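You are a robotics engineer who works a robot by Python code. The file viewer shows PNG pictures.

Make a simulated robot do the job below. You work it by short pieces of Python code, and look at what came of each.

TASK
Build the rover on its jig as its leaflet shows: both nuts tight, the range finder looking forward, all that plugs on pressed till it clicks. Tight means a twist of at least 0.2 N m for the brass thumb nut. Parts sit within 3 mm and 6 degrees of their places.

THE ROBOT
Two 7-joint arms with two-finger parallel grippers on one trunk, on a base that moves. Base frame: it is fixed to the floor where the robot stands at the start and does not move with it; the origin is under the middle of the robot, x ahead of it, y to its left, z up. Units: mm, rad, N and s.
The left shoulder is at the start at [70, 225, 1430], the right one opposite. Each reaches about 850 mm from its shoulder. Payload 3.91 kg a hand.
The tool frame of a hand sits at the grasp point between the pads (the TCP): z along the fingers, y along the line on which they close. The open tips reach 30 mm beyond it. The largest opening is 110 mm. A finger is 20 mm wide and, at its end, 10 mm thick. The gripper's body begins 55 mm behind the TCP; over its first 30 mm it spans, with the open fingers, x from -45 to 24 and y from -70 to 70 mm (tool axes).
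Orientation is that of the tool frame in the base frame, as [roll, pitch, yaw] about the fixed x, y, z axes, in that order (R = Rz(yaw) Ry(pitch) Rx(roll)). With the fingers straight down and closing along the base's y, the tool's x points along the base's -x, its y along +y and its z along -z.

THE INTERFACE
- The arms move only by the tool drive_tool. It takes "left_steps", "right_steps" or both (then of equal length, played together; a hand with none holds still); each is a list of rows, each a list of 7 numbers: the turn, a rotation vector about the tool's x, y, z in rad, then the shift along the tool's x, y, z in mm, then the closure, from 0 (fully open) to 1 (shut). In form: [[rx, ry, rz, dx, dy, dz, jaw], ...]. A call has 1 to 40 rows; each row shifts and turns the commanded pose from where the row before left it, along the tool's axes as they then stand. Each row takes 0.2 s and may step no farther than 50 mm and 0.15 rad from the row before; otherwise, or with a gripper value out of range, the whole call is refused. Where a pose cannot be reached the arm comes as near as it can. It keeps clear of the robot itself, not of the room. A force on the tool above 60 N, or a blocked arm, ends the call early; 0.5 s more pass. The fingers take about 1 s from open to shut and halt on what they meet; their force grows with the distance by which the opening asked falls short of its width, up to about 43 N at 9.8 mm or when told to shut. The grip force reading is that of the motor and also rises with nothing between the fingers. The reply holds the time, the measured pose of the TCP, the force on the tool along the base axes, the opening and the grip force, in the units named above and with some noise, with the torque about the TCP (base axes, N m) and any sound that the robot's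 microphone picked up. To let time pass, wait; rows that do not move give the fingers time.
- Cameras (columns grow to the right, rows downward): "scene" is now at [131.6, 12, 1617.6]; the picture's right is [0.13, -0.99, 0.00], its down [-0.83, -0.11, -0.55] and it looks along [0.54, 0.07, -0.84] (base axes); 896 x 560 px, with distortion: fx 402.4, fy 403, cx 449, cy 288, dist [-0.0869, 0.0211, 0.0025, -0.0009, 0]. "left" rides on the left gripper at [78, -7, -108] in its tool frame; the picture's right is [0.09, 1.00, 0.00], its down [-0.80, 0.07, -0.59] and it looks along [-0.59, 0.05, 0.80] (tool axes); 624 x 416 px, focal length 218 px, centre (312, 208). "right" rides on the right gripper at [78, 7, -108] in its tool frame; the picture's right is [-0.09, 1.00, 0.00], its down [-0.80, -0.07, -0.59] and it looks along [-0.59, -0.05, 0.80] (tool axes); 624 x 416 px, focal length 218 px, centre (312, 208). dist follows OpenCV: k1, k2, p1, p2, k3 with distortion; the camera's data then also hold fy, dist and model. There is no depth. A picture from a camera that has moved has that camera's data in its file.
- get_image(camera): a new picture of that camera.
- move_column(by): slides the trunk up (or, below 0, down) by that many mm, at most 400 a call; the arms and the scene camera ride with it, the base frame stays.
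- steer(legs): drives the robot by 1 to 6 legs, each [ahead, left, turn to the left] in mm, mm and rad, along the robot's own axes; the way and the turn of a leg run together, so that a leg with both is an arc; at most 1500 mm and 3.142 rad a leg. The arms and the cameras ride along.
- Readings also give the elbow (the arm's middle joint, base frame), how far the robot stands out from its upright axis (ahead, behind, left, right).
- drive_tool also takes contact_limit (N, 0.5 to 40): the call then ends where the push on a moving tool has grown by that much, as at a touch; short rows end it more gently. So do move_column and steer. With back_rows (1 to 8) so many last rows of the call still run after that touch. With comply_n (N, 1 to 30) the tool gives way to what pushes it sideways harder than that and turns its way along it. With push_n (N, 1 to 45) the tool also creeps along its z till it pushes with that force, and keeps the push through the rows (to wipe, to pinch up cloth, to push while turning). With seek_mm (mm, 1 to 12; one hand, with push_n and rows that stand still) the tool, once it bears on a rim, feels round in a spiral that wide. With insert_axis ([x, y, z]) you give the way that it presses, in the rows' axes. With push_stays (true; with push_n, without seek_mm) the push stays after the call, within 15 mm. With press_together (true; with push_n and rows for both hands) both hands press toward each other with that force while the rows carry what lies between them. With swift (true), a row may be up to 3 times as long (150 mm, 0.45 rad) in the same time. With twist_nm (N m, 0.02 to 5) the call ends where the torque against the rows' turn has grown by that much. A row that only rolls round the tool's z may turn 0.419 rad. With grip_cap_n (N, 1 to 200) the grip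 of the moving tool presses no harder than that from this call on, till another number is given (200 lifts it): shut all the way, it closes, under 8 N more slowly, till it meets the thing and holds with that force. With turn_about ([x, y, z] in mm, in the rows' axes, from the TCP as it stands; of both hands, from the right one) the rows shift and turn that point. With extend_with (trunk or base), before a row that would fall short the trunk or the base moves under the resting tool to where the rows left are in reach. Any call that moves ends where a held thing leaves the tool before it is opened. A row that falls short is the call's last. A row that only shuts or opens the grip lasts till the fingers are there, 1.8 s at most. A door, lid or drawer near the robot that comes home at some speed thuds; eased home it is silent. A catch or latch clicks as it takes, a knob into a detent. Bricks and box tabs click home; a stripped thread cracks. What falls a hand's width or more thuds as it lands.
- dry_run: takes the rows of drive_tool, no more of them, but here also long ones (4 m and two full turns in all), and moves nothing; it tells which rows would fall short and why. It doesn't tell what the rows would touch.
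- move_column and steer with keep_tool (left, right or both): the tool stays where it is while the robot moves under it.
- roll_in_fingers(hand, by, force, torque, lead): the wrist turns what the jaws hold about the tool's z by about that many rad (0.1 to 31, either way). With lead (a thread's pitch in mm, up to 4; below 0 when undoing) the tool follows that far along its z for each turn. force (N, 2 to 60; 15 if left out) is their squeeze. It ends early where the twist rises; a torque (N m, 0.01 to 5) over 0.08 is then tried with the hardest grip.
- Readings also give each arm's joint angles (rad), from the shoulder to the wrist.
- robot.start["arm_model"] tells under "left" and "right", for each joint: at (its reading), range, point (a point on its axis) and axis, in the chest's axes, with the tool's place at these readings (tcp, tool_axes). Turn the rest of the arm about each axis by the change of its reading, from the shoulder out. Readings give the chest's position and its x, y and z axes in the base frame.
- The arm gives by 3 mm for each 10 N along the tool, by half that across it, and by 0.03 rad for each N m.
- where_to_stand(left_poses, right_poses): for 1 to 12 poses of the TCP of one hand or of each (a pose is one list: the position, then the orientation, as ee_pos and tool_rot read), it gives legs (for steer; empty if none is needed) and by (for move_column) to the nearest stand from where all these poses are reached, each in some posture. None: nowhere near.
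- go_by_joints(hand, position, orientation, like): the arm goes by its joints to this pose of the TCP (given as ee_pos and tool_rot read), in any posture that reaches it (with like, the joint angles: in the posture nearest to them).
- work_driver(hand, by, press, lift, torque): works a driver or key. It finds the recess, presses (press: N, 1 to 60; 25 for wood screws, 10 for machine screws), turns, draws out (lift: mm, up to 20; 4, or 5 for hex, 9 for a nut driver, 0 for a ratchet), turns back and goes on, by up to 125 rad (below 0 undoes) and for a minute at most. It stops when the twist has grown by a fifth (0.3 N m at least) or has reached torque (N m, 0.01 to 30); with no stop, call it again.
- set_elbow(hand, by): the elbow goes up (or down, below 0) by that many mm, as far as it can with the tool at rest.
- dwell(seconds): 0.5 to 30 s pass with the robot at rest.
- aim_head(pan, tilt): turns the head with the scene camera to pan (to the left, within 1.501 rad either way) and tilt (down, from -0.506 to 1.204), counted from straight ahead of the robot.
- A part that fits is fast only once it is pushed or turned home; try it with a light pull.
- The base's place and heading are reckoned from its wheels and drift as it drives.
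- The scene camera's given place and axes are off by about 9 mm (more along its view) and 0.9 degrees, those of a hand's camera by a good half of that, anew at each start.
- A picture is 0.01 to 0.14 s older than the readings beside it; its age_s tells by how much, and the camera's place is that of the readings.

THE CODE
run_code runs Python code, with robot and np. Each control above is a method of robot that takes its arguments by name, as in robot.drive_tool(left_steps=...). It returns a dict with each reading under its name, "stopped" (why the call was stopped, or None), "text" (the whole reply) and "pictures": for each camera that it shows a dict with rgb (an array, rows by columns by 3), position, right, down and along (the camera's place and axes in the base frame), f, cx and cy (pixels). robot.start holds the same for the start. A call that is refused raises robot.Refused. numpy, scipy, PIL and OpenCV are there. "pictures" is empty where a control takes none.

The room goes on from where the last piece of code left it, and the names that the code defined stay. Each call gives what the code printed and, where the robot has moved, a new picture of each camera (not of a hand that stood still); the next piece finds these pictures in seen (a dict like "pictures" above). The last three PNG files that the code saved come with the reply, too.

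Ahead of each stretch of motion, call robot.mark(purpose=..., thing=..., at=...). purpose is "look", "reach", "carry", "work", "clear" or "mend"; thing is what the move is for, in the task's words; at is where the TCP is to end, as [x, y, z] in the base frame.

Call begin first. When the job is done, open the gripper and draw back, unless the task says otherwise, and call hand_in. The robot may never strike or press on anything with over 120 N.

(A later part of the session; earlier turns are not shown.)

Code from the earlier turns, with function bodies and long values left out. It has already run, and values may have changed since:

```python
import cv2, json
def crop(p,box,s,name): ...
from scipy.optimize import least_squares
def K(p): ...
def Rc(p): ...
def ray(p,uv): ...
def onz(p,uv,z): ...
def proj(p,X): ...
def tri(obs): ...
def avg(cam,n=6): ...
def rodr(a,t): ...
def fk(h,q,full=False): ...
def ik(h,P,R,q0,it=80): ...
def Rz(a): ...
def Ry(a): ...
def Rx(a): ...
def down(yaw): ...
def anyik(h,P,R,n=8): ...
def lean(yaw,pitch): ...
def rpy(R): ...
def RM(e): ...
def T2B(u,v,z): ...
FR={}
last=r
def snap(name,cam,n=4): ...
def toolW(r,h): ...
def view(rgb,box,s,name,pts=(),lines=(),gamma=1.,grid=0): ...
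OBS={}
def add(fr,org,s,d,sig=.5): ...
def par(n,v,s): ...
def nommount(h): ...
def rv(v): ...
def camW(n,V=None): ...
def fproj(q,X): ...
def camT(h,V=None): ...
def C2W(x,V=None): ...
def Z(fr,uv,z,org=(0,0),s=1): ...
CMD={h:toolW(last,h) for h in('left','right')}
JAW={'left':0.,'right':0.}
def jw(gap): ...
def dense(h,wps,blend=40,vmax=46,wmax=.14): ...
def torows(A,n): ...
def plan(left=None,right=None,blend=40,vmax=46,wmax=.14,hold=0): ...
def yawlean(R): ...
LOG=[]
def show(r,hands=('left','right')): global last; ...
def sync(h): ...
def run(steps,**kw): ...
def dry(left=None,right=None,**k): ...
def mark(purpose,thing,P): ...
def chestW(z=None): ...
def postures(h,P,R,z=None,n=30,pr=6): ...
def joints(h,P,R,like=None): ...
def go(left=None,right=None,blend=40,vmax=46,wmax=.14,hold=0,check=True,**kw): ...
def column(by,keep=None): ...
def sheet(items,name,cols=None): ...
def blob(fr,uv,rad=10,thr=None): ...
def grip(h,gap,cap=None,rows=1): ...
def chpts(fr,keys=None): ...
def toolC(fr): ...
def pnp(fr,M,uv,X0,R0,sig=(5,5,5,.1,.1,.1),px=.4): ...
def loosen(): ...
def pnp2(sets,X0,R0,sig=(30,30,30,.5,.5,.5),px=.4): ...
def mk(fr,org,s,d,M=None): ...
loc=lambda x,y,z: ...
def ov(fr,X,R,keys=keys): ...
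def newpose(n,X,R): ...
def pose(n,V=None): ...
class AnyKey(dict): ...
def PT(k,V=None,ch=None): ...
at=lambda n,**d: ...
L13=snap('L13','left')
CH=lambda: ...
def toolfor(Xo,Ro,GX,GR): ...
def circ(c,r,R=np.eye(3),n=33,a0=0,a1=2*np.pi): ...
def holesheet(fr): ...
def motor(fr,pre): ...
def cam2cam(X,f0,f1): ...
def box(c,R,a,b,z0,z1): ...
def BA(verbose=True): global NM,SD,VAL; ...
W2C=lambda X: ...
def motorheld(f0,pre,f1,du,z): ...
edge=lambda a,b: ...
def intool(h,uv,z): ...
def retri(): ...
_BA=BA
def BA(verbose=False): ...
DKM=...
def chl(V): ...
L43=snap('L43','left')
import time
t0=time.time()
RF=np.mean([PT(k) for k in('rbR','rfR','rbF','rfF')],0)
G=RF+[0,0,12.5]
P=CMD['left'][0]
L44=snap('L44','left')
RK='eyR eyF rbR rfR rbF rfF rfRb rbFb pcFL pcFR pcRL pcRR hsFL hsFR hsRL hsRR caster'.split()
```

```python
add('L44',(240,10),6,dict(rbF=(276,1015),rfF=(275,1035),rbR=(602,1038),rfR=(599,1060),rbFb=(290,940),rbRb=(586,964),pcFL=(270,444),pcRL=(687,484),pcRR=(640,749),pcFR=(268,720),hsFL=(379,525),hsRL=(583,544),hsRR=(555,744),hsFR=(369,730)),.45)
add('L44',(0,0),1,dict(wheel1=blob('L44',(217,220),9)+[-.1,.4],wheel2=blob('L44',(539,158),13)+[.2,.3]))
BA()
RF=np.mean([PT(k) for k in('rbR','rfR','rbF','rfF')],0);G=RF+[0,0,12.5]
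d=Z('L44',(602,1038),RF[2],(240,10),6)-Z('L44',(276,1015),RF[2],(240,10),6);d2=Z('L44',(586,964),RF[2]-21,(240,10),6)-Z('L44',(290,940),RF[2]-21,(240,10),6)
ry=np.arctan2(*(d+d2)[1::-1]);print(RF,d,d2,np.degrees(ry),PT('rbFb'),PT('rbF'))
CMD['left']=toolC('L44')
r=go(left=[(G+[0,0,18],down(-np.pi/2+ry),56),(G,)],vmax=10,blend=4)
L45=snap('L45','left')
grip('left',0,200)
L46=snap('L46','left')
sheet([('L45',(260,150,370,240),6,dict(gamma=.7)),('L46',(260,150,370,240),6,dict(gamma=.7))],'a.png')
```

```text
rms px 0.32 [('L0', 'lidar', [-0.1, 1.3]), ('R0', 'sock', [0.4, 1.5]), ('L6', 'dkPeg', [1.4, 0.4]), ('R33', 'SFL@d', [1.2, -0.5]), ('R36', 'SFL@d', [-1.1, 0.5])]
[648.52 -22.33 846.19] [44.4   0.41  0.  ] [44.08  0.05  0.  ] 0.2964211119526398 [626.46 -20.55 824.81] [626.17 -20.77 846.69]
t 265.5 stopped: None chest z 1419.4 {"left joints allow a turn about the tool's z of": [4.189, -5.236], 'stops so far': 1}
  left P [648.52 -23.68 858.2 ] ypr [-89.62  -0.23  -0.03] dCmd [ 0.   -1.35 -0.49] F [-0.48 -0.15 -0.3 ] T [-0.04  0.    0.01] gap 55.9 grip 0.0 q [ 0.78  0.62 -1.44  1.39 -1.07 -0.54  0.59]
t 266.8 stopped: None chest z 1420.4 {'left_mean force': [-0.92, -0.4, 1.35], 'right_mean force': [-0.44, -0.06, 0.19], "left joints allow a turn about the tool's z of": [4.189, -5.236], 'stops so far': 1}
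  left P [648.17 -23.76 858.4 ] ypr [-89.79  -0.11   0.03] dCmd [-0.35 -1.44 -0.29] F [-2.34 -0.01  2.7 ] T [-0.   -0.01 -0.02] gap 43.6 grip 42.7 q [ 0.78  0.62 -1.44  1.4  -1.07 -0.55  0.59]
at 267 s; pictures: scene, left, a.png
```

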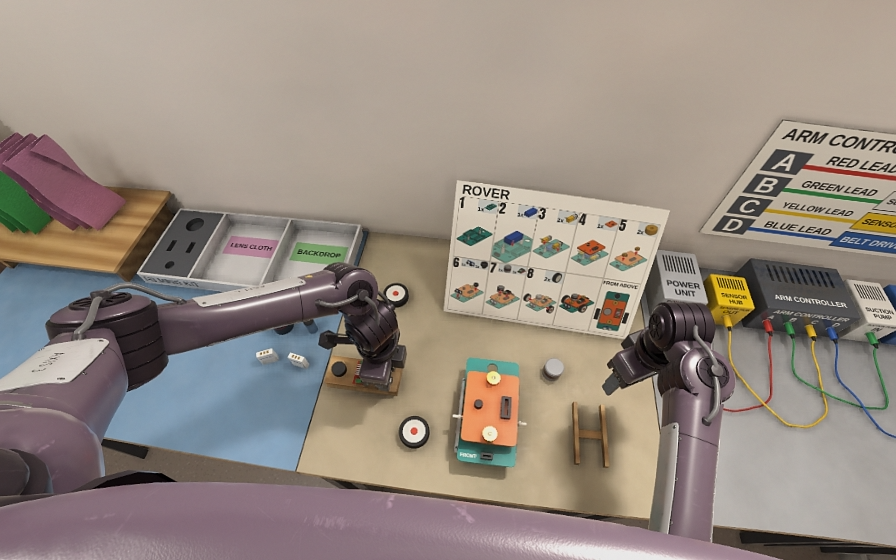

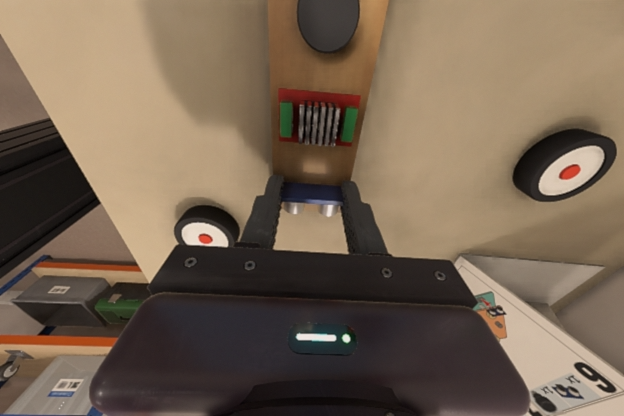

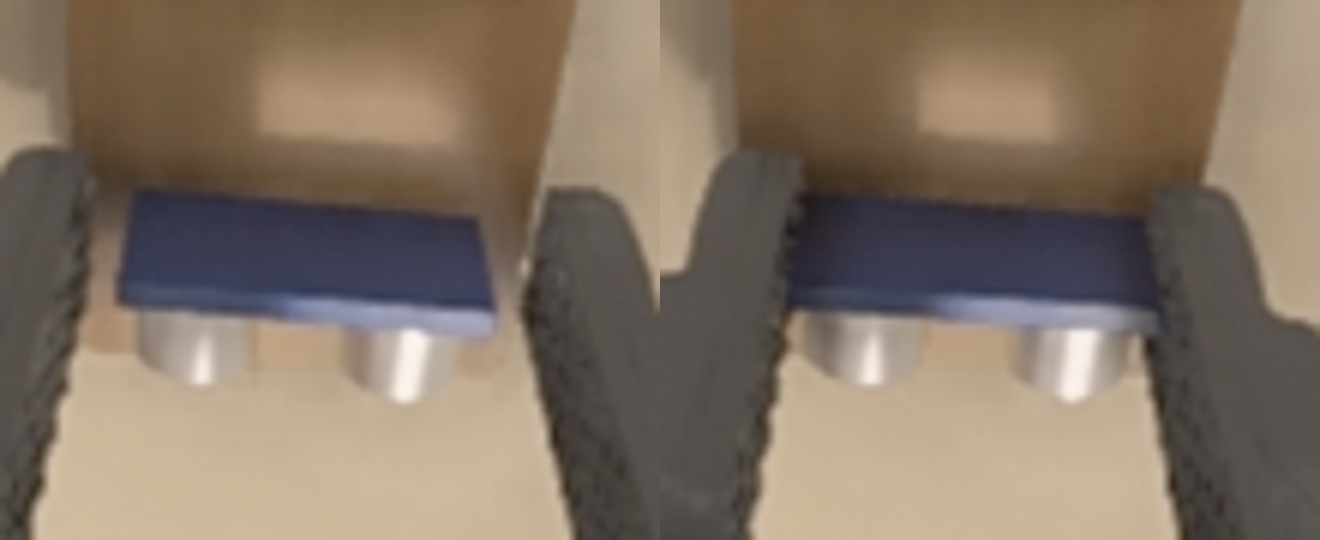

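```python
add('L45',(260,150),6,dict(rbF=(118,283),rfF=(117,306),rbR=(496,311),rfR=(493,336),rbFb=(135,187),rbRb=(477,216)),.4)
SK=PT('sock');TS=SK+[0,0,33.5]
mark('carry','range finder',TS)
P,Rc_=CMD['left']
r=go(left=[(P+[-.3,0,22],)],vmax=7)
L47=snap('L47','left')
view(L47['rgb'],(250,110,380,230),9,'a.png',gamma=.7)
cy=VAL['cyaw'];CMD['left']=toolC('L47')
pth=[([590,-100,925],down(-2.1)),(TS+[0,0,45],down(-np.pi+cy)),(TS+[0,0,26],)]
dry(left=pth,blend=16)
```

```text
t 268.2 stopped: None chest z 1419.7 {"left joints allow a turn about the tool's z of": [4.189, -5.411], 'stops so far': 1}
  left P [648.26 -23.8  880.7 ] ypr [-89.79  -0.11   0.15] dCmd [ 0.05 -1.47  0.01] F [ 0.34 -0.23 -0.8 ] T [ 0.01  0.03 -0.01] gap 43.6 grip 43.3 q [ 0.8   0.65 -1.41  1.47 -1.14 -0.55  0.64]
{'left_steps': 13} every row is in reach
at 268 s; pictures: scene, left, a.png
```

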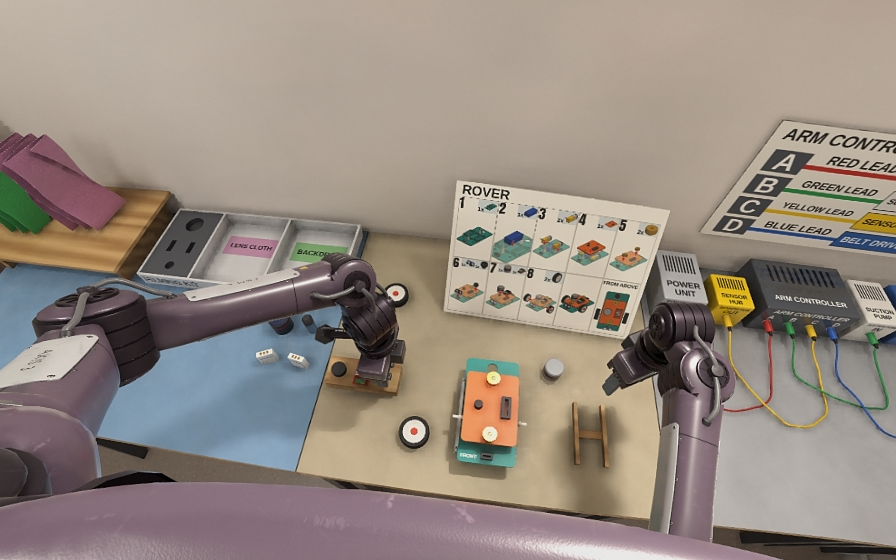

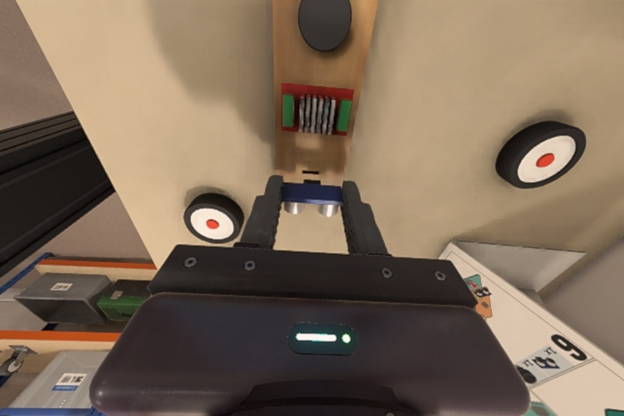

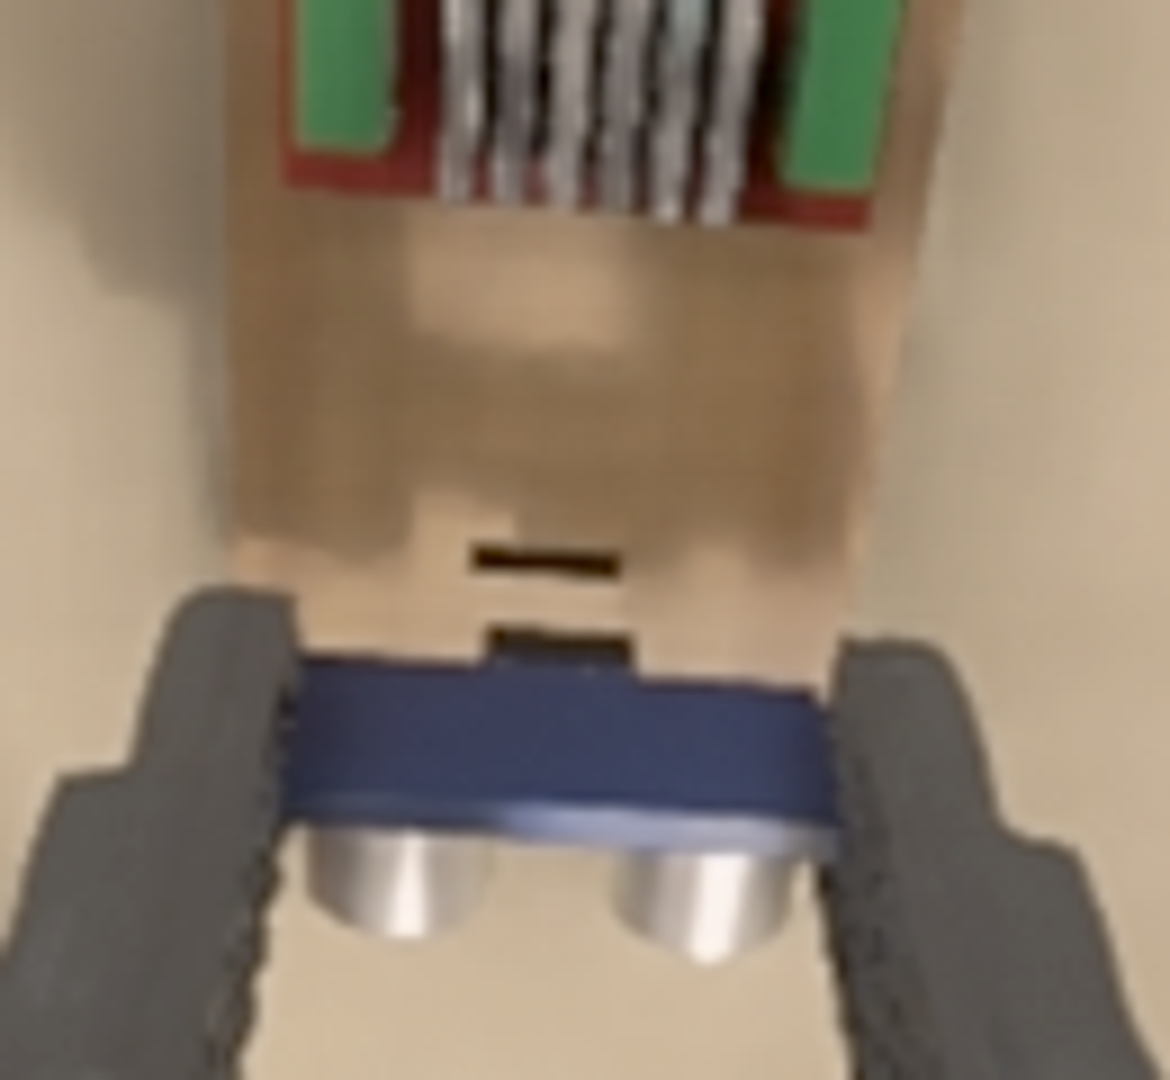

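```python
r=go(left=pth,blend=16)
L48=snap('L48','left',6);R48=snap('R48','right');S48=snap('S48','scene')
ALLK=['tipF','tipR','sock','Mtip','Ntip','wheel1']+[k+'@d' for k in DKM]
view(L48['rgb'],(170,20,450,230),5,'a.png',gamma=.7,pts=chpts('L48',ALLK))
sheet([('R48',(544,55,624,135),8,dict(gamma=.7,pts=chpts('R48',ALLK))),('L48',(272,140,352,220),8,dict(gamma=.6,pts=chpts('L48',ALLK)))],'b.png')
```

```text
t 271.7 stopped: None chest z 1420.6 {"left joints allow a turn about the tool's z of": [3.316, -3.316], 'stops so far': 1}
  left P [ 516.25 -236.67  911.  ] ypr [-179.17    0.23   -0.26] dCmd [-0.03 -1.21 -0.9 ] F [-0.35  1.08  1.1 ] T [ 0.01  0.02 -0.04] gap 43.6 grip 43.0 q [ 1.05  0.06 -1.91  1.57 -1.21 -0.52 -0.06]
at 272 s; pictures: scene, left, a.png, b.png
```

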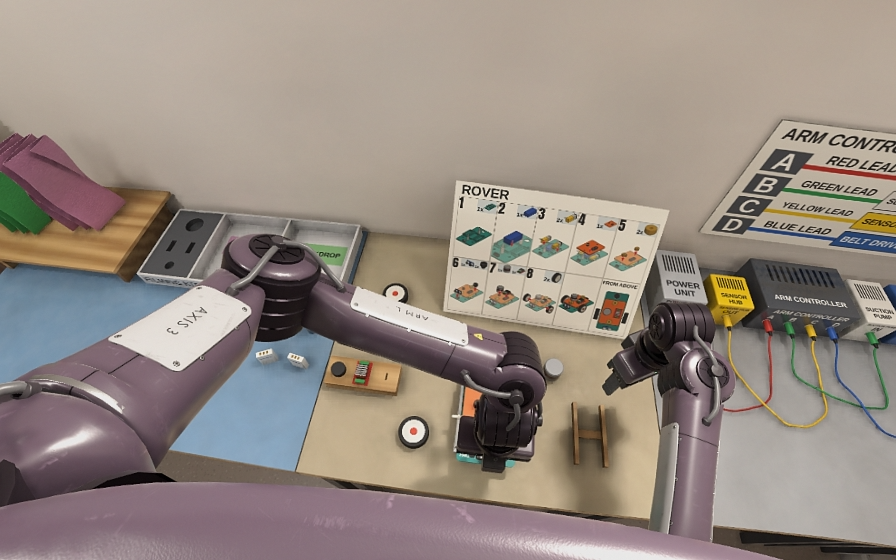

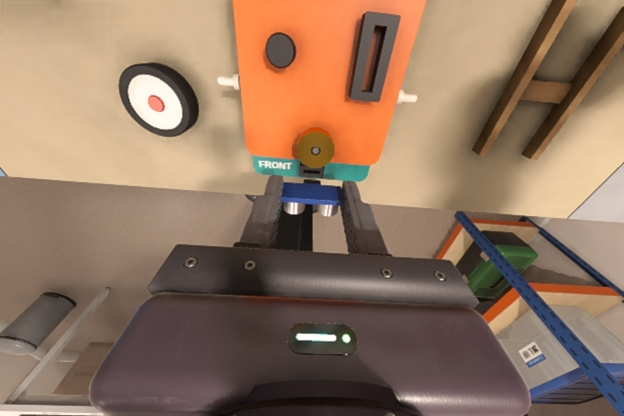

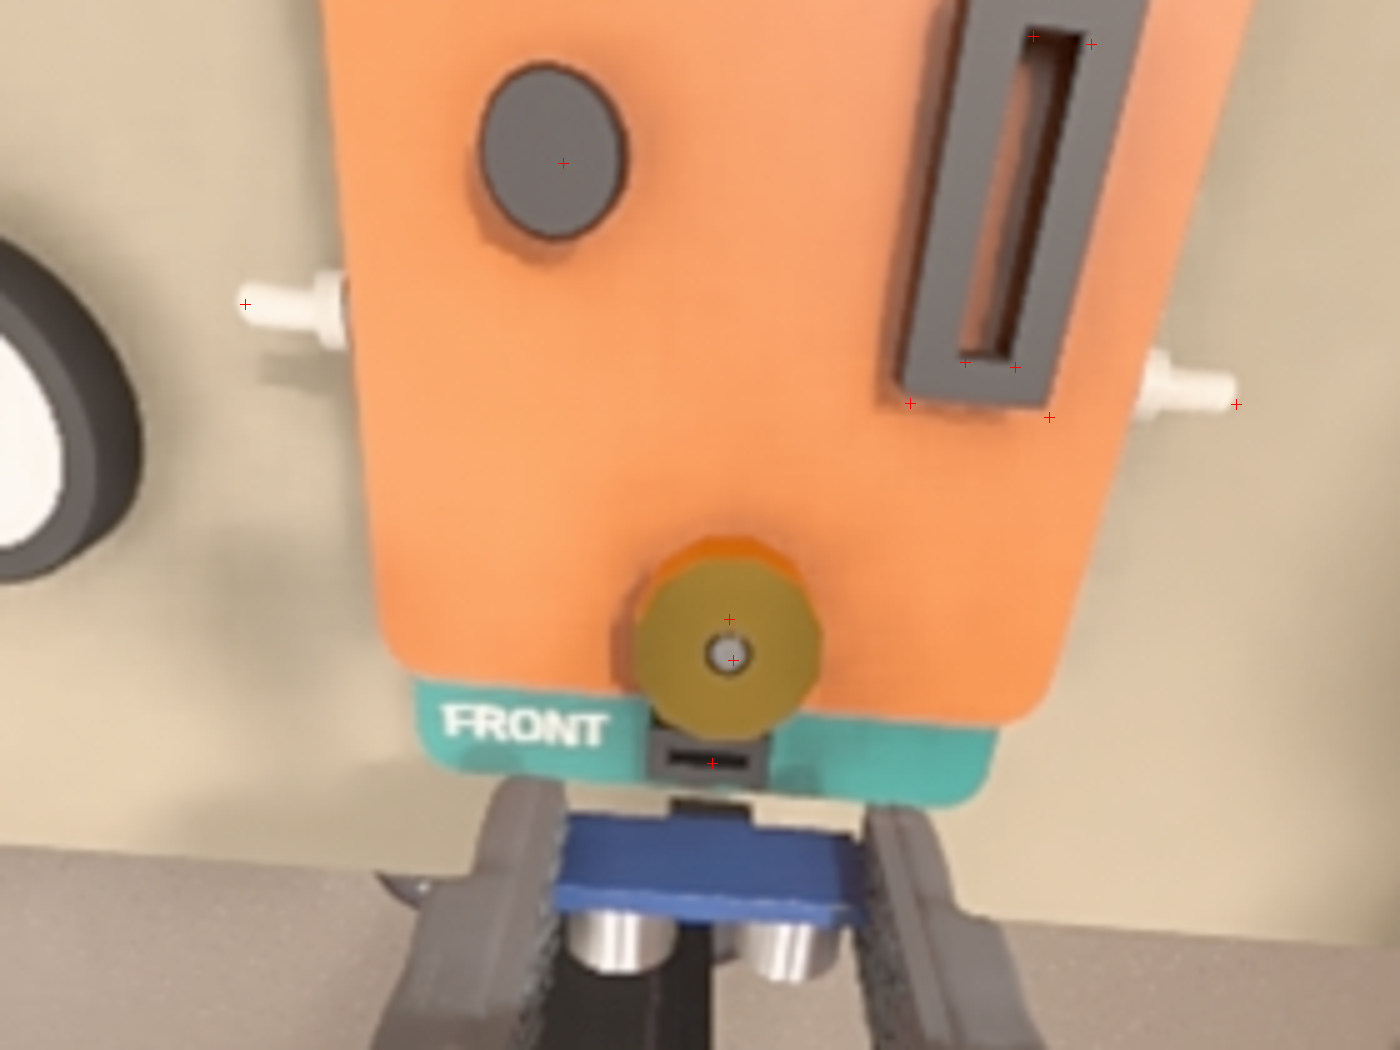

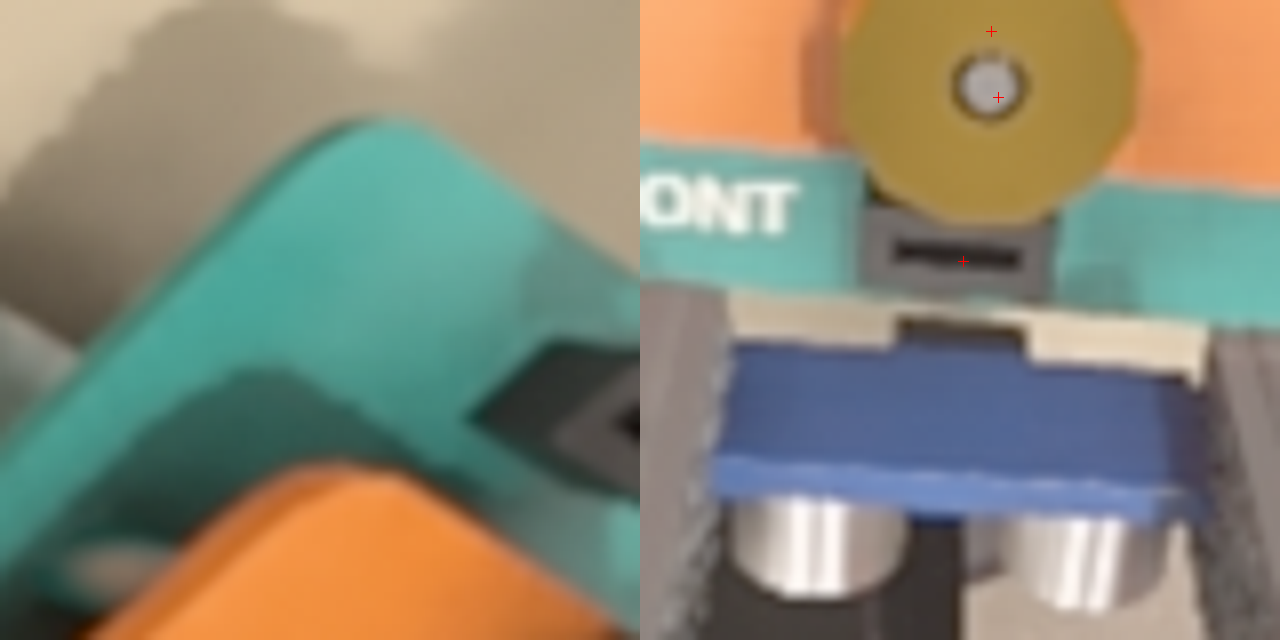

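```python
add('L48',(170,20),5,dict(at('d',Peg=(553,154),TRL=(1028,26),TRR=(1087,32),TFL=(958,359),TFR=(1010,362),SFL=(903,399),SFR=(1046,410)),tipF=(728,653),Ntip=(240,302),Mtip=(1234,393)),.4)
add('L48',(192,140),8,dict(sock=(957,255)),.25);add('L48',(0,0),1,dict(wheel1=blob('L48',(156,103),14)+[0,.3]))
BA()
Pt,Rt=toolC('L45');bt=Rt.T@(np.mean([PT(k) for k in('rbR','rfR','rbF','rfF')],0)-Pt);bb=Rt.T@((PT('rbFb')+PT('rbRb'))/2-Pt);print(bt,bb)
q=camT('left');S8=lambda x,y:np.array([192+x/8,140+y/8])
print('top back edge',intool('left',S8(963,470),bt[2]),'bottom back',intool('left',S8(963,352),bt[2]+21),'plug',[intool('left',S8(*p),bt[2]+29) for p in[(897,315),(1029,323)]])
Pt,Rt=toolC('L48');print('slot in tool',Rt.T@(PT('sock')-Pt),[intool('left',S8(*p),(Rt.T@(PT('sock')-Pt))[2]) for p in[(893,251),(1021,259)]],yawlean(Rt),np.degrees(VAL['cyaw']))
print([intool('left',S8(*p),bt[2]) for p in[(722,453),(1160,486)]])
```

```text
rms px 0.32 [('L0', 'lidar', [-0.1, 1.3]), ('R0', 'sock', [0.4, 1.5]), ('L6', 'dkPeg', [1.5, 0.4]), ('R33', 'SFL@d', [1.1, -0.5]), ('R33', 'Mtip', [-0.1, -1.3]), ('R36', 'SFL@d', [-1.1, 0.6])]
[ 1.32 -0.7  11.46] [ 3.55 -0.87 32.32]
top back edge [ 3.7  -0.12 11.46] bottom back [ 3.27  0.04 32.46] plug [array([ 2.33, -6.48, 40.46]), array([ 2.55,  6.84, 40.46])]
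slot in tool [ 0.9  -0.28 57.29] [array([ 0.81, -7.23, 57.29]), array([ 1.04,  6.75, 57.29])] [-179.29    0.2    -0.31] 0.6677911361002751
[array([  3.7 , -20.99,  11.46]), array([ 3.49, 17.21, 11.46])]
at 272 s; pictures: none, as the robot has not moved
```

```python
def straight(h,d,n,first=None,**kw):
    j=JAW[h];rows=[] if first is None else [[0.,0,0]+[float(x) for x in first]+[j]]
    return run({h+'_steps':rows+[[0.,0,0]+[float(x)/n for x in d]+[j]]*n},**kw)
z48=toolW(last,'left')[0][2]
r=straight('left',[0,0,23],14,first=[-.4,-.4,3],contact_limit=4)
L49=snap('L49','left')
view(L49['rgb'],(252,120,372,225),9,'a.png',gamma=.6,pts=chpts('L49',ALLK))
Pt,Rt=toolC('L49');print('slot in tool',Rt.T@(PT('sock')-Pt),toolW(last,'left')[0][2]-z48)
```

```text
t 274.7 stopped: stopped in row 13 (left hand): the force on the tool changed by as much as was asked; the commanded pose now lies on the row's line, as far along as the tool got chest z 1420.6 {"left joints allow a turn about the tool's z of": [3.142, -6.283], 'stops so far': 1, 'stopped in row 13 (left hand)': "the force on the tool changed by as much as was asked; the commanded pose now lies on the row's line, as far along as the tool got"}
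  left P [ 515.67 -234.44  894.  ] ypr [-179.17    0.23   -0.26] dCmd [-0.2   0.62  8.1 ] F [-0.97  0.24 -0.2 ] T [ 0.02  0.02 -0.01] gap 43.6 grip 43.4 q [ 1.03  0.06 -1.93  1.54 -1.16 -0.53 -0.1 ]
slot in tool [ 0.03  2.56 42.91] -17.0
at 275 s; pictures: scene, left, a.png
```

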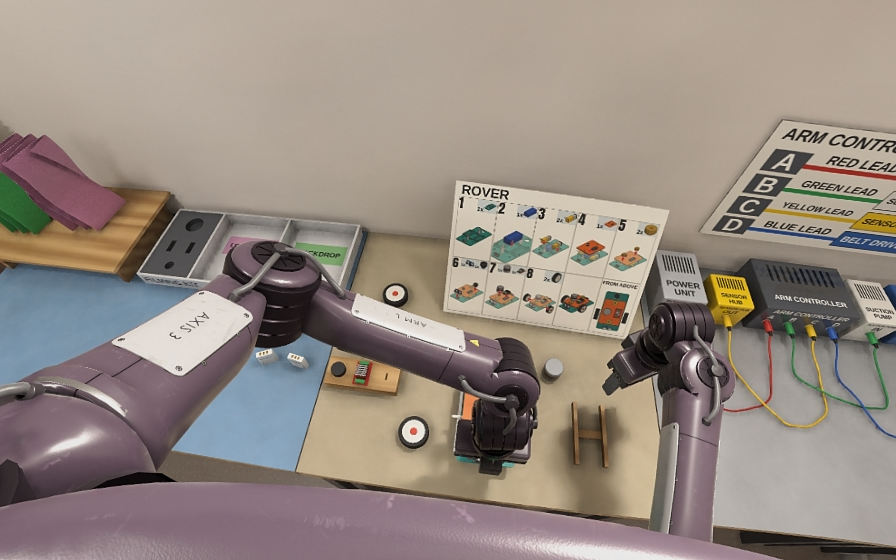

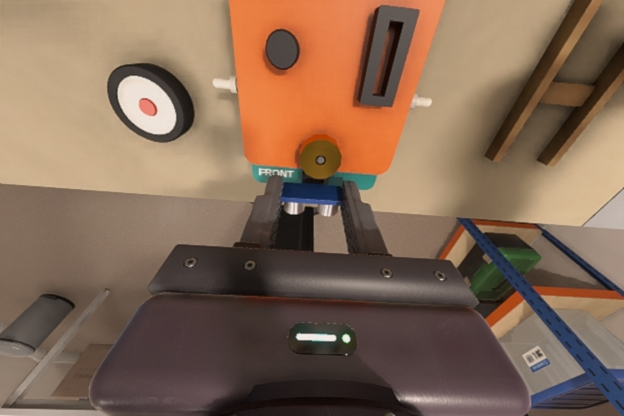

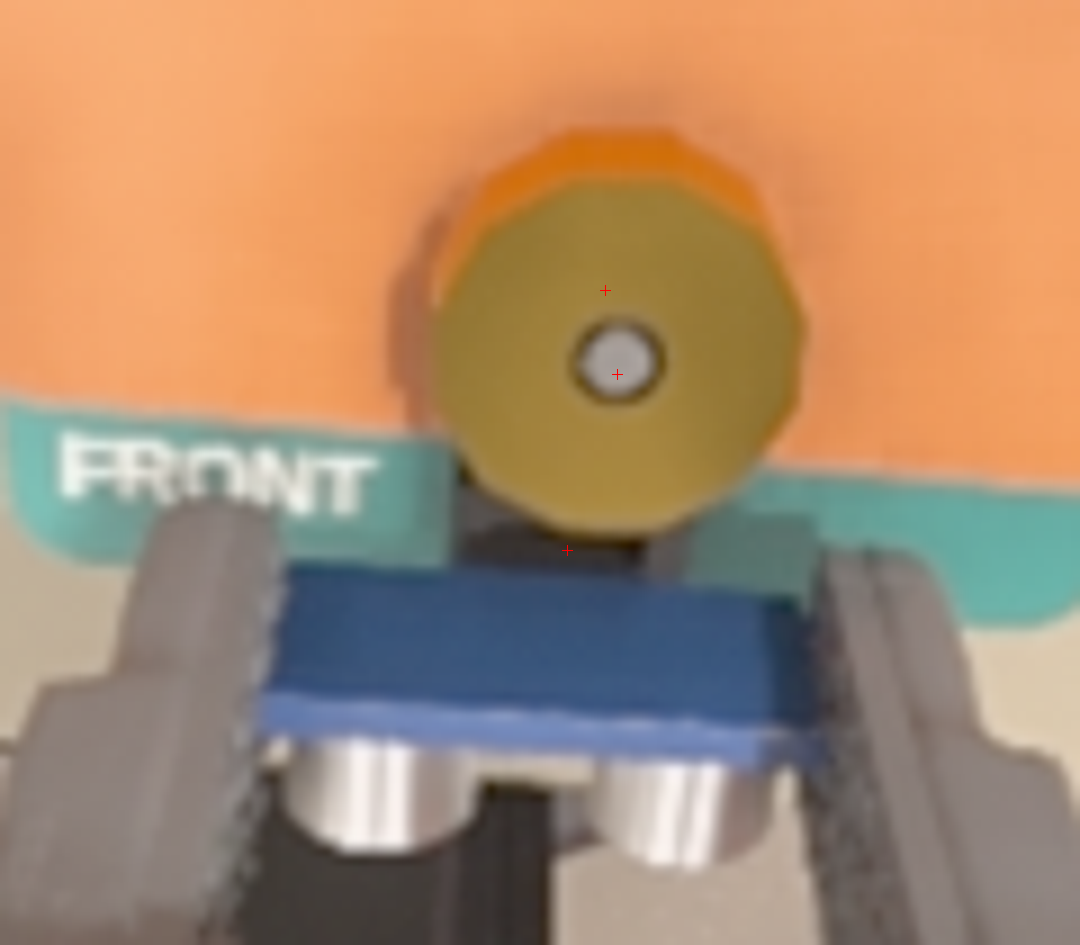

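```python
def patch(fr,X,half,res=.25):
    g=np.arange(-half,half+1e-6,res);uu,vv=np.meshgrid(g,g);P=np.c_[uu.ravel(),vv.ravel(),0*uu.ravel()]+X
    uv=fproj(camW(fr),P).reshape(len(g),len(g),2).astype(np.float32)-.5
    return cv2.remap(FR[fr][1]['rgb'].astype(np.float32),uv[...,0],uv[...,1],cv2.INTER_CUBIC,borderMode=cv2.BORDER_REPLICATE)
def reloc(fr):
    L=[(PT(k),uv,s) for (f,k),(uv,s) in OBS.items() if f==fr and (k in chl(VAL) or k+'.x' in VAL)];names=[f'{fr}_{a}{i}' for a in'tr' for i in range(3)];sg=np.array([1.2]*3+[.0018]*3)
    X=np.array([l[0] for l in L]);U=np.array([l[1] for l in L]);S=np.array([[l[2]] for l in L])
    def f(z):
        VAL.update(zip(names,z*sg));return np.r_[((fproj(camW(fr),X)-U)/S).ravel(),z]
    s=least_squares(f,np.zeros(6),loss='soft_l1',f_scale=2);f(s.x);print('reloc',fr,(s.x*sg)[:3],'res',(s.fun[:-6].reshape(-1,2)*S).round(1).tolist())
def auto(fr,ref,keys,half=9):
    for k in keys:
        X=PT(k);a=patch(ref,X,half);b=patch(fr,X,half+5);m=cv2.matchTemplate(b,a,cv2.TM_CCOEFF_NORMED);iy,ix=np.unravel_index(m.argmax(),m.shape)
        if m.max()<.8 or not(0<ix<m.shape[1]-1 and 0<iy<m.shape[0]-1): print('skip',k,m.max());continue
        sub=lambda l,c,r:.5*(l-r)/(l-2*c+r)
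        d=np.array([ix+sub(*m[iy,ix-1:ix+2])-20,iy+sub(*m[iy-1:iy+2,ix])-20,0])*.25
        OBS[(fr,k)]=(fproj(camW(fr),X+d)[0],.35)
    reloc(fr)
    for k in keys: OBS.pop((fr,k),None)
    KEEP.update({n:VAL[n] for n in VAL if n.startswith(fr+'_')})
KEEP={}
def BA(verbose=False):
    retri();_BA(verbose)
    for n,v in KEEP.items(): VAL.setdefault(n,v)
TK=['tipF','Peg@d','SFR@d','TRL@d','Ntip','Mtip','wheel1']
auto('L49','L48',TK)
Pt,Rt=toolC('L49');print('slot in tool',Rt.T@(PT('sock')-Pt),yawlean(Rt))
for r_ in LOG[-3:]: print(r_['chest position'],r_['robot x, y, heading'],r_['left_joint angles'])
```

```text
reloc L49 [-1.58 -0.4  -1.81] res [[-0.1, -0.1], [0.1, -0.1], [-0.0, -0.0], [0.2, 0.1], [-0.1, -0.0], [-0.2, 0.1], [0.0, -0.0]]
slot in tool [ 1.68  2.38 41.13] [-179.27    0.14   -0.36]
[292.7, -101.9, 1419.7] [289.8, -100.3, 0.357] [0.799, 0.648, -1.41, 1.468, -1.136, -0.553, 0.639]
[293.7, -102.6, 1420.6] [289.8, -100.4, 0.357] [1.054, 0.063, -1.906, 1.574, -1.206, -0.518, -0.059]
[293.9, -102.4, 1420.6] [289.8, -100.4, 0.357] [1.03, 0.063, -1.93, 1.539, -1.161, -0.527, -0.099]
at 275 s; pictures: none, as the robot has not moved
```

```python
j=JAW['left']
r=run({'left_steps':[[0,0,0,.2,1.1,-1.2,j],[0,0,0,.2,1.1,0,j],[0,0,0,0,0,0,j]]+[[0,0,0,0,0,1.2,j]]*10},contact_limit=4)
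L50=snap('L50','left');auto('L50','L48',TK)
view(L50['rgb'],(252,120,372,225),9,'a.png',gamma=.6,pts=chpts('L50',ALLK))
Pt,Rt=toolC('L50');print('slot in tool',Rt.T@(PT('sock')-Pt),toolW(last,'left')[0][2]-z48)
```

```text
t 276.7 stopped: stopped in row 7 (left hand): the force on the tool changed by as much as was asked; the commanded pose now lies on the row's line, as far along as the tool got chest z 1420.6 {"left joints allow a turn about the tool's z of": [2.967, -6.283], 'stops so far': 1, 'stopped in row 7 (left hand)': "the force on the tool changed by as much as was asked; the commanded pose now lies on the row's line, as far along as the tool got"}
  left P [ 515.68 -237.95  892.9 ] ypr [-179.17    0.23   -0.26] dCmd [-0.38 -1.37  9.71] F [ 0.6  -1.28 -0.5 ] T [-0.   -0.03  0.01] gap 43.6 grip 42.7 q [ 1.03  0.05 -1.93  1.52 -1.16 -0.53 -0.1 ]
reloc L50 [-0.93 -0.78 -1.25] res [[0.1, -0.2], [-0.1, -0.0], [0.0, -0.1], [0.1, 0.0], [-0.2, 0.2], [-0.1, 0.2], [0.1, -0.1]]
slot in tool [ 0.64 -0.44 40.79] -18.100000000000023
at 277 s; pictures: scene, a.png
```

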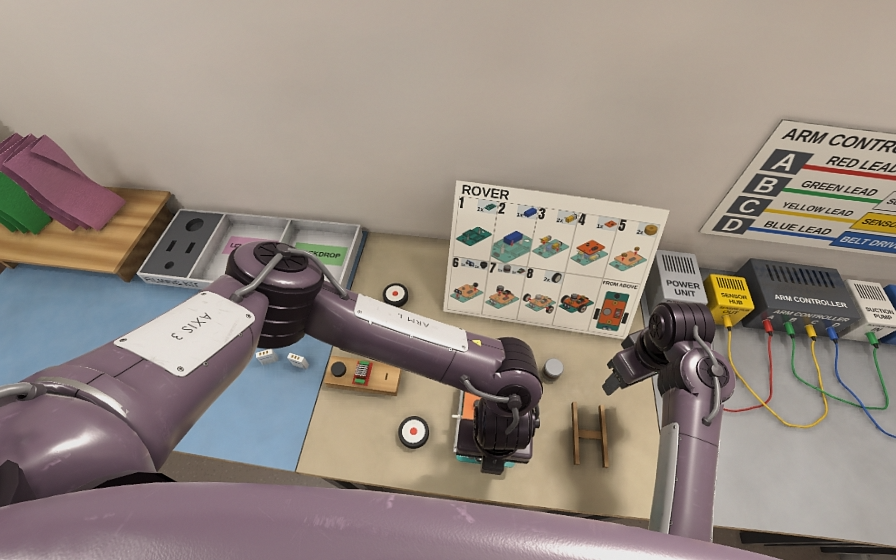

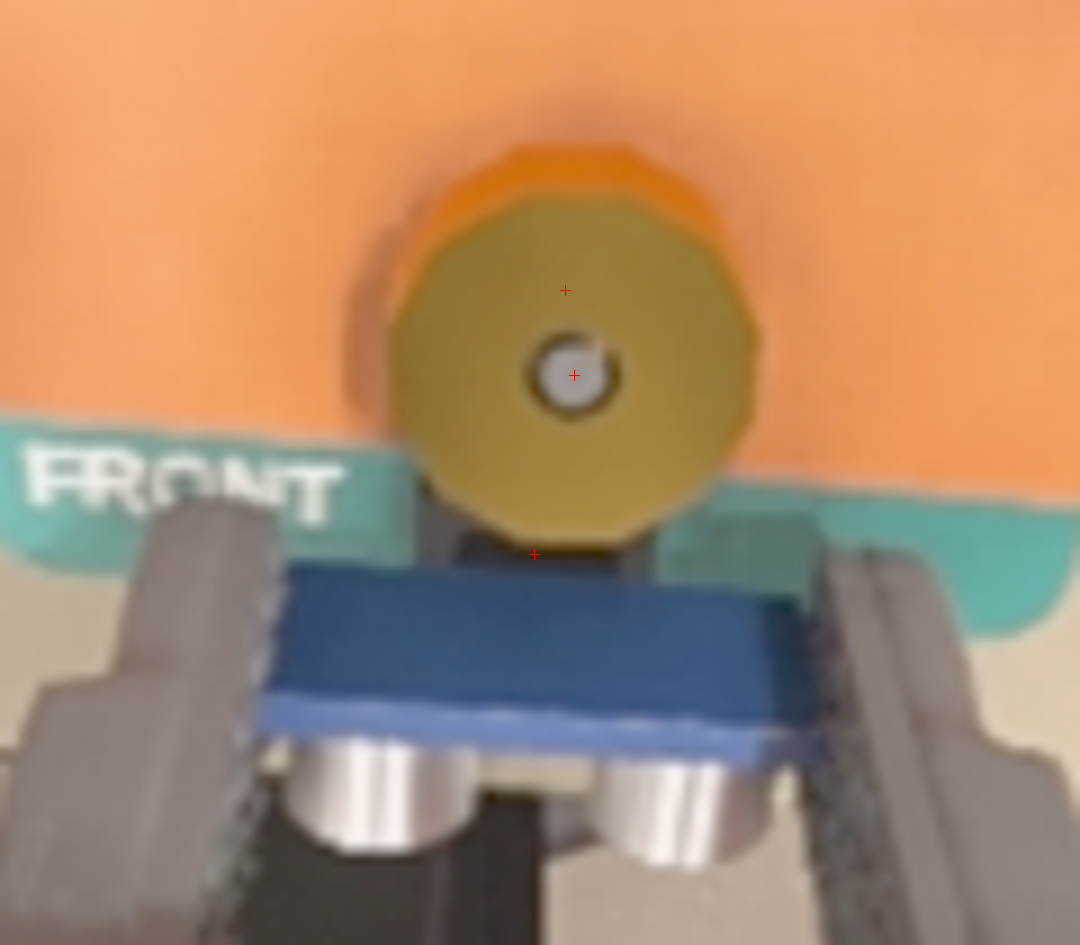

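```python
for uv in[(797,176),(1010,207),(762,478),(999,505)]: print(W2C(Z('S9',uv,VAL['cz']-3,(430-120,345),5)))
view(L13['rgb'],(110,160,260,270),8,'a.png',gamma=.7,lines=[fproj(camW('L13'),l) for l in box(C2W([0,0,-3]),Rz(VAL['cyaw']),62,44,0,0)],pts=chpts('L13',['pFR','pFL']))
print([(r_['t'],r_.get('left_mean force'),r_['left_wrist_force']) for r_ in LOG if 37<r_['t']<47])
```

```text
[57.8  43.51 -3.  ]
[ 55.51 -41.86  -3.  ]
[-60.42  44.57  -3.  ]
[-59.44 -43.23  -3.  ]
[(37.8, [-0.06, -0.32, 1.1], [1.0, -0.8, 1.7]), (39.9, None, [0.2, 0.3, -1.9]), (42.6, None, [0.9, 0.2, -2.1]), (45.8, None, [0.9, 0.7, -2.4])]
at 277 s; pictures: a.png
```

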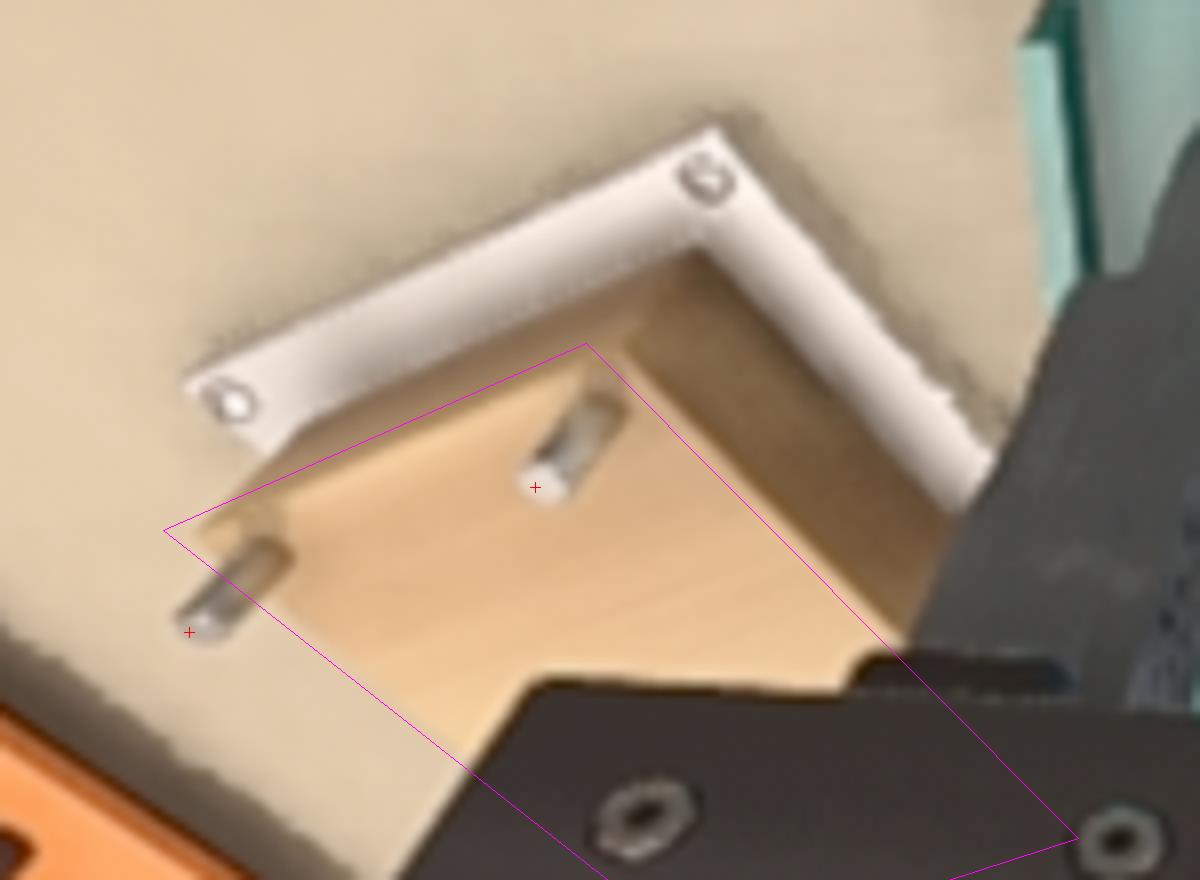

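```python
Rh=lean(np.pi/2+cy,np.radians(48));Hc=C2W([0,-33,37.7]);PH=Hc-Rh@[9.5,0,30]
CMD['right']=toolC('R43')
mark('reach','rover',PH)
r=go(right=[(PH+[5,-45,30],Rh,5),(PH+[0,0,6],None,1)],blend=16,vmax=30)
R51=snap('R51','right');L51=snap('L51','left')
```

```text
Traceback (most recent call last):
  File "code82", line 5, in <module>
    r=go(right=[(PH+[5,-45,30],Rh,5),(PH+[0,0,6],None,1)],blend=16,vmax=30)
  File "code17", line 6, in go
    if 'every row is in reach' not in t: raise RuntimeError(t)
                                         ^^^^^^^^^^^^^^^^^^^^^
RuntimeError: right hand would fall short: row 5, 6, 7, 8, 9, 10, 11, 12, 13 (row 5: the arm would meet the robot's body; short by 15.0 mm and 0.14 rad; another posture of the arm reaches the last pose; with extend_with the robot looks for a place from which the rows are in reach)
at 277 s; pictures: scene
```

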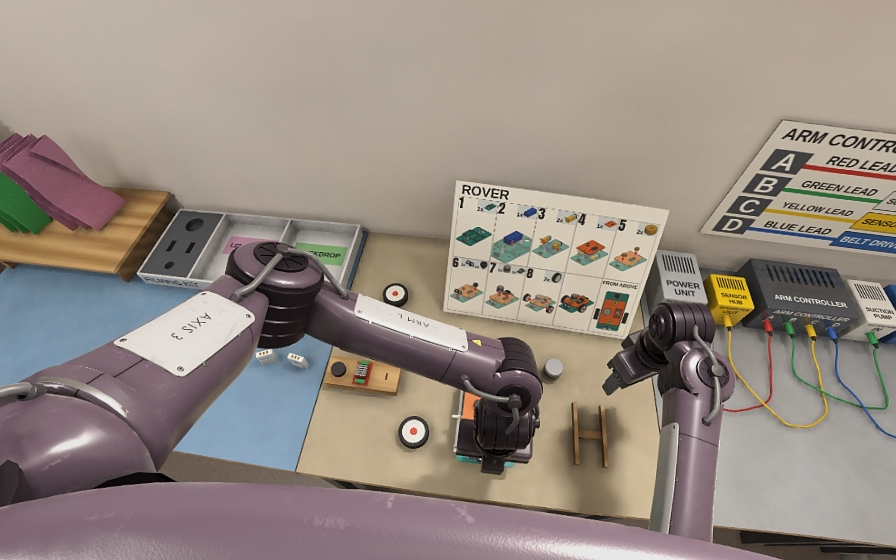

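```python
print(last['right_joint angles']);_=postures('right',PH,Rh)
P0=CMD['right'][0]
def sim(h,wps,**k):
    s=plan(**{h:wps},**k)[h+'_steps'];P,R=CMD[h];q=np.array(last[h+'_joint angles']);o,A=chestW()
    for row in s:
        P=P+R@np.array(row[3:6]);R=R@rv(row[:3]);q,e=ik(h,A.T@(P-o),A.T@R,q);print(P.round(),q,round(e,3),(o+A@fk(h,q,True)[2][3]).round())
sim('right',[(PH+[5,-45,30],Rh,5),(PH+[0,0,6],None,1)],blend=16,vmax=30)
for name,w in dict(yawfirst=[(P0+[-15,40,0],lean(1.5,.1),40),(PH+[5,-45,30],Rh,5)],movefirst=[(P0+[-20,90,-10],lean(.9,.15),40),(PH+[5,-45,30],Rh,5)],leanfirst=[(P0+[-15,60,0],lean(.5,.7),40),(PH+[5,-45,30],Rh,5)]).items():
    print(name);dry(right=w+[(PH+[0,0,6],None,1)],blend=16,vmax=30)
```

```text
[-0.075, -0.054, 0.244, 1.761, -0.361, -1.674, -0.379]
   margin 0.07 [-0.03  0.28 -0.08  1.42 -1.4  -0.43 -0.19] elbow [ 321. -504. 1131.]
   margin 0.26 [ 0.03  0.5  -0.37  1.48 -1.21 -0.21 -0.07] elbow [ 337. -558. 1154.]
   margin 0.55 [ 0.23  0.74 -0.8   1.54 -0.92  0.04  0.14] elbow [ 376. -613. 1197.]
   margin 0.72 [ 0.4   0.83 -1.09  1.57 -0.75  0.13  0.26] elbow [ 403. -631. 1225.]
   margin 0.91 [ 0.75  0.89 -1.61  1.61 -0.45  0.24  0.47] elbow [ 449. -641. 1269.]
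   margin 0.77 [ 0.88  0.88 -1.8   1.61 -0.34  0.26  0.55] elbow [ 466. -640. 1285.]
   margin 0.43 [ 1.1   0.82 -2.13  1.62 -0.12  0.29  0.7 ] elbow [ 499. -629. 1312.]
[ 657. -462.  946.] [-0.08 -0.1   0.28  1.77 -0.39 -1.66 -0.44] 0.0 [ 304. -398. 1121.]
[ 652. -448.  945.] [-0.09 -0.2   0.36  1.8  -0.45 -1.63 -0.57] 0.001 [ 301. -369. 1124.]
[ 647. -434.  944.] [-0.08 -0.31  0.46  1.81 -0.52 -1.62 -0.72] 0.001 [ 303. -339. 1131.]
[ 641. -420.  943.] [-0.12 -0.35  0.34  1.84  0.21 -1.62 -1.45] 0.001 [ 294. -325. 1136.]
[ 636. -407.  942.] [-0.06 -0.35  0.28  1.79  0.83 -1.66 -2.09] 0.001 [ 310. -323. 1136.]
[ 631. -393.  941.] [-0.02 -0.35  0.28  1.75  1.09 -1.72 -2.44] 0.001 [ 321. -323. 1137.]
[ 625. -379.  941.] [-0.   -0.35  0.29  1.71  1.2  -1.8  -2.66] 0.001 [ 326. -324. 1137.]
[ 620. -365.  940.] [ 0.   -0.35  0.3   1.67  1.24 -1.87 -2.81] 0.001 [ 328. -324. 1137.]
[ 615. -351.  939.] [ 0.01 -0.35  0.31  1.64  1.25 -1.94 -2.94] 0.0 [ 330. -324. 1137.]
[ 609. -338.  938.] [ 0.   -0.35  0.28  1.62  1.19 -1.96 -2.95] 0.068 [ 329. -323. 1137.]
[ 605. -320.  933.] [-0.   -0.35  0.24  1.59  1.16 -1.96 -2.95] 0.121 [ 327. -323. 1137.]
[ 602. -296.  920.] [ 0.01 -0.35  0.22  1.53  1.18 -1.96 -2.95] 0.152 [ 331. -322. 1138.]
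[ 601. -283.  913.] [ 0.01 -0.35  0.19  1.51  1.21 -1.96 -2.95] 0.17 [ 332. -322. 1138.]
yawfirst
{'right_steps': 16} right hand would fall short: row 12, 13, 14, 15, 16 (row 12: the arm would meet the robot's body; short by 16.0 mm and 0.105 rad; another posture of the arm reaches the last pose; with extend_with the robot looks for a place from which the rows are in reach)
movefirst
{'right_steps': 13} right hand would fall short: row 5, 6, 7, 8, 9, 10 (row 5: the arm would meet the robot's body; short by 9.0 mm and 0.14 rad; another posture of the arm reaches the last pose; with extend_with the robot looks for a place from which the rows are in reach)
leanfirst
{'right_steps': 16} every row is in reach
at 277 s; pictures: scene
```

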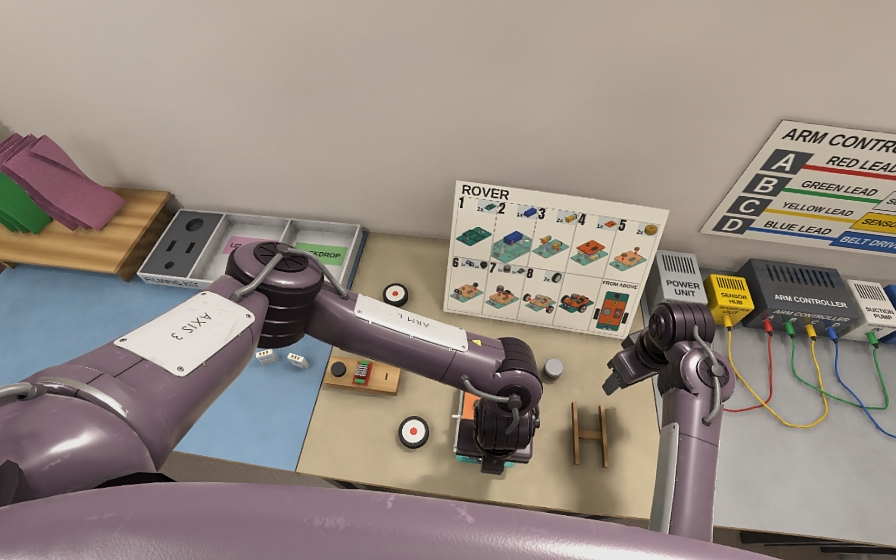

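```python
r=go(right=[(P0+[-15,60,0],lean(.5,.7),40),(PH+[5,-45,30],Rh,5),(PH+[0,0,6],None,1)],blend=16,vmax=30)
R51=snap('R51','right');L51=snap('L51','left')
view(R51['rgb'],(200,60,440,260),5,'a.png',gamma=.7,pts=chpts('R51',ALLK))
```

```text
t 281.8 stopped: None chest z 1420.2 {"right joints allow a turn about the tool's z of": [3.142, -3.316], 'stops so far': 1}
  right P [ 600.89 -282.33  913.3 ] ypr [90.99 48.07 -0.09] dCmd [0.16 1.06 0.13] F [0.01 0.32 0.7 ] T [-0.   -0.01 -0.01] gap 0.0 grip 32.8 q [ 0.01  0.47 -0.32  1.5  -1.25 -0.24 -0.07]
at 282 s; pictures: scene, right, a.png
```

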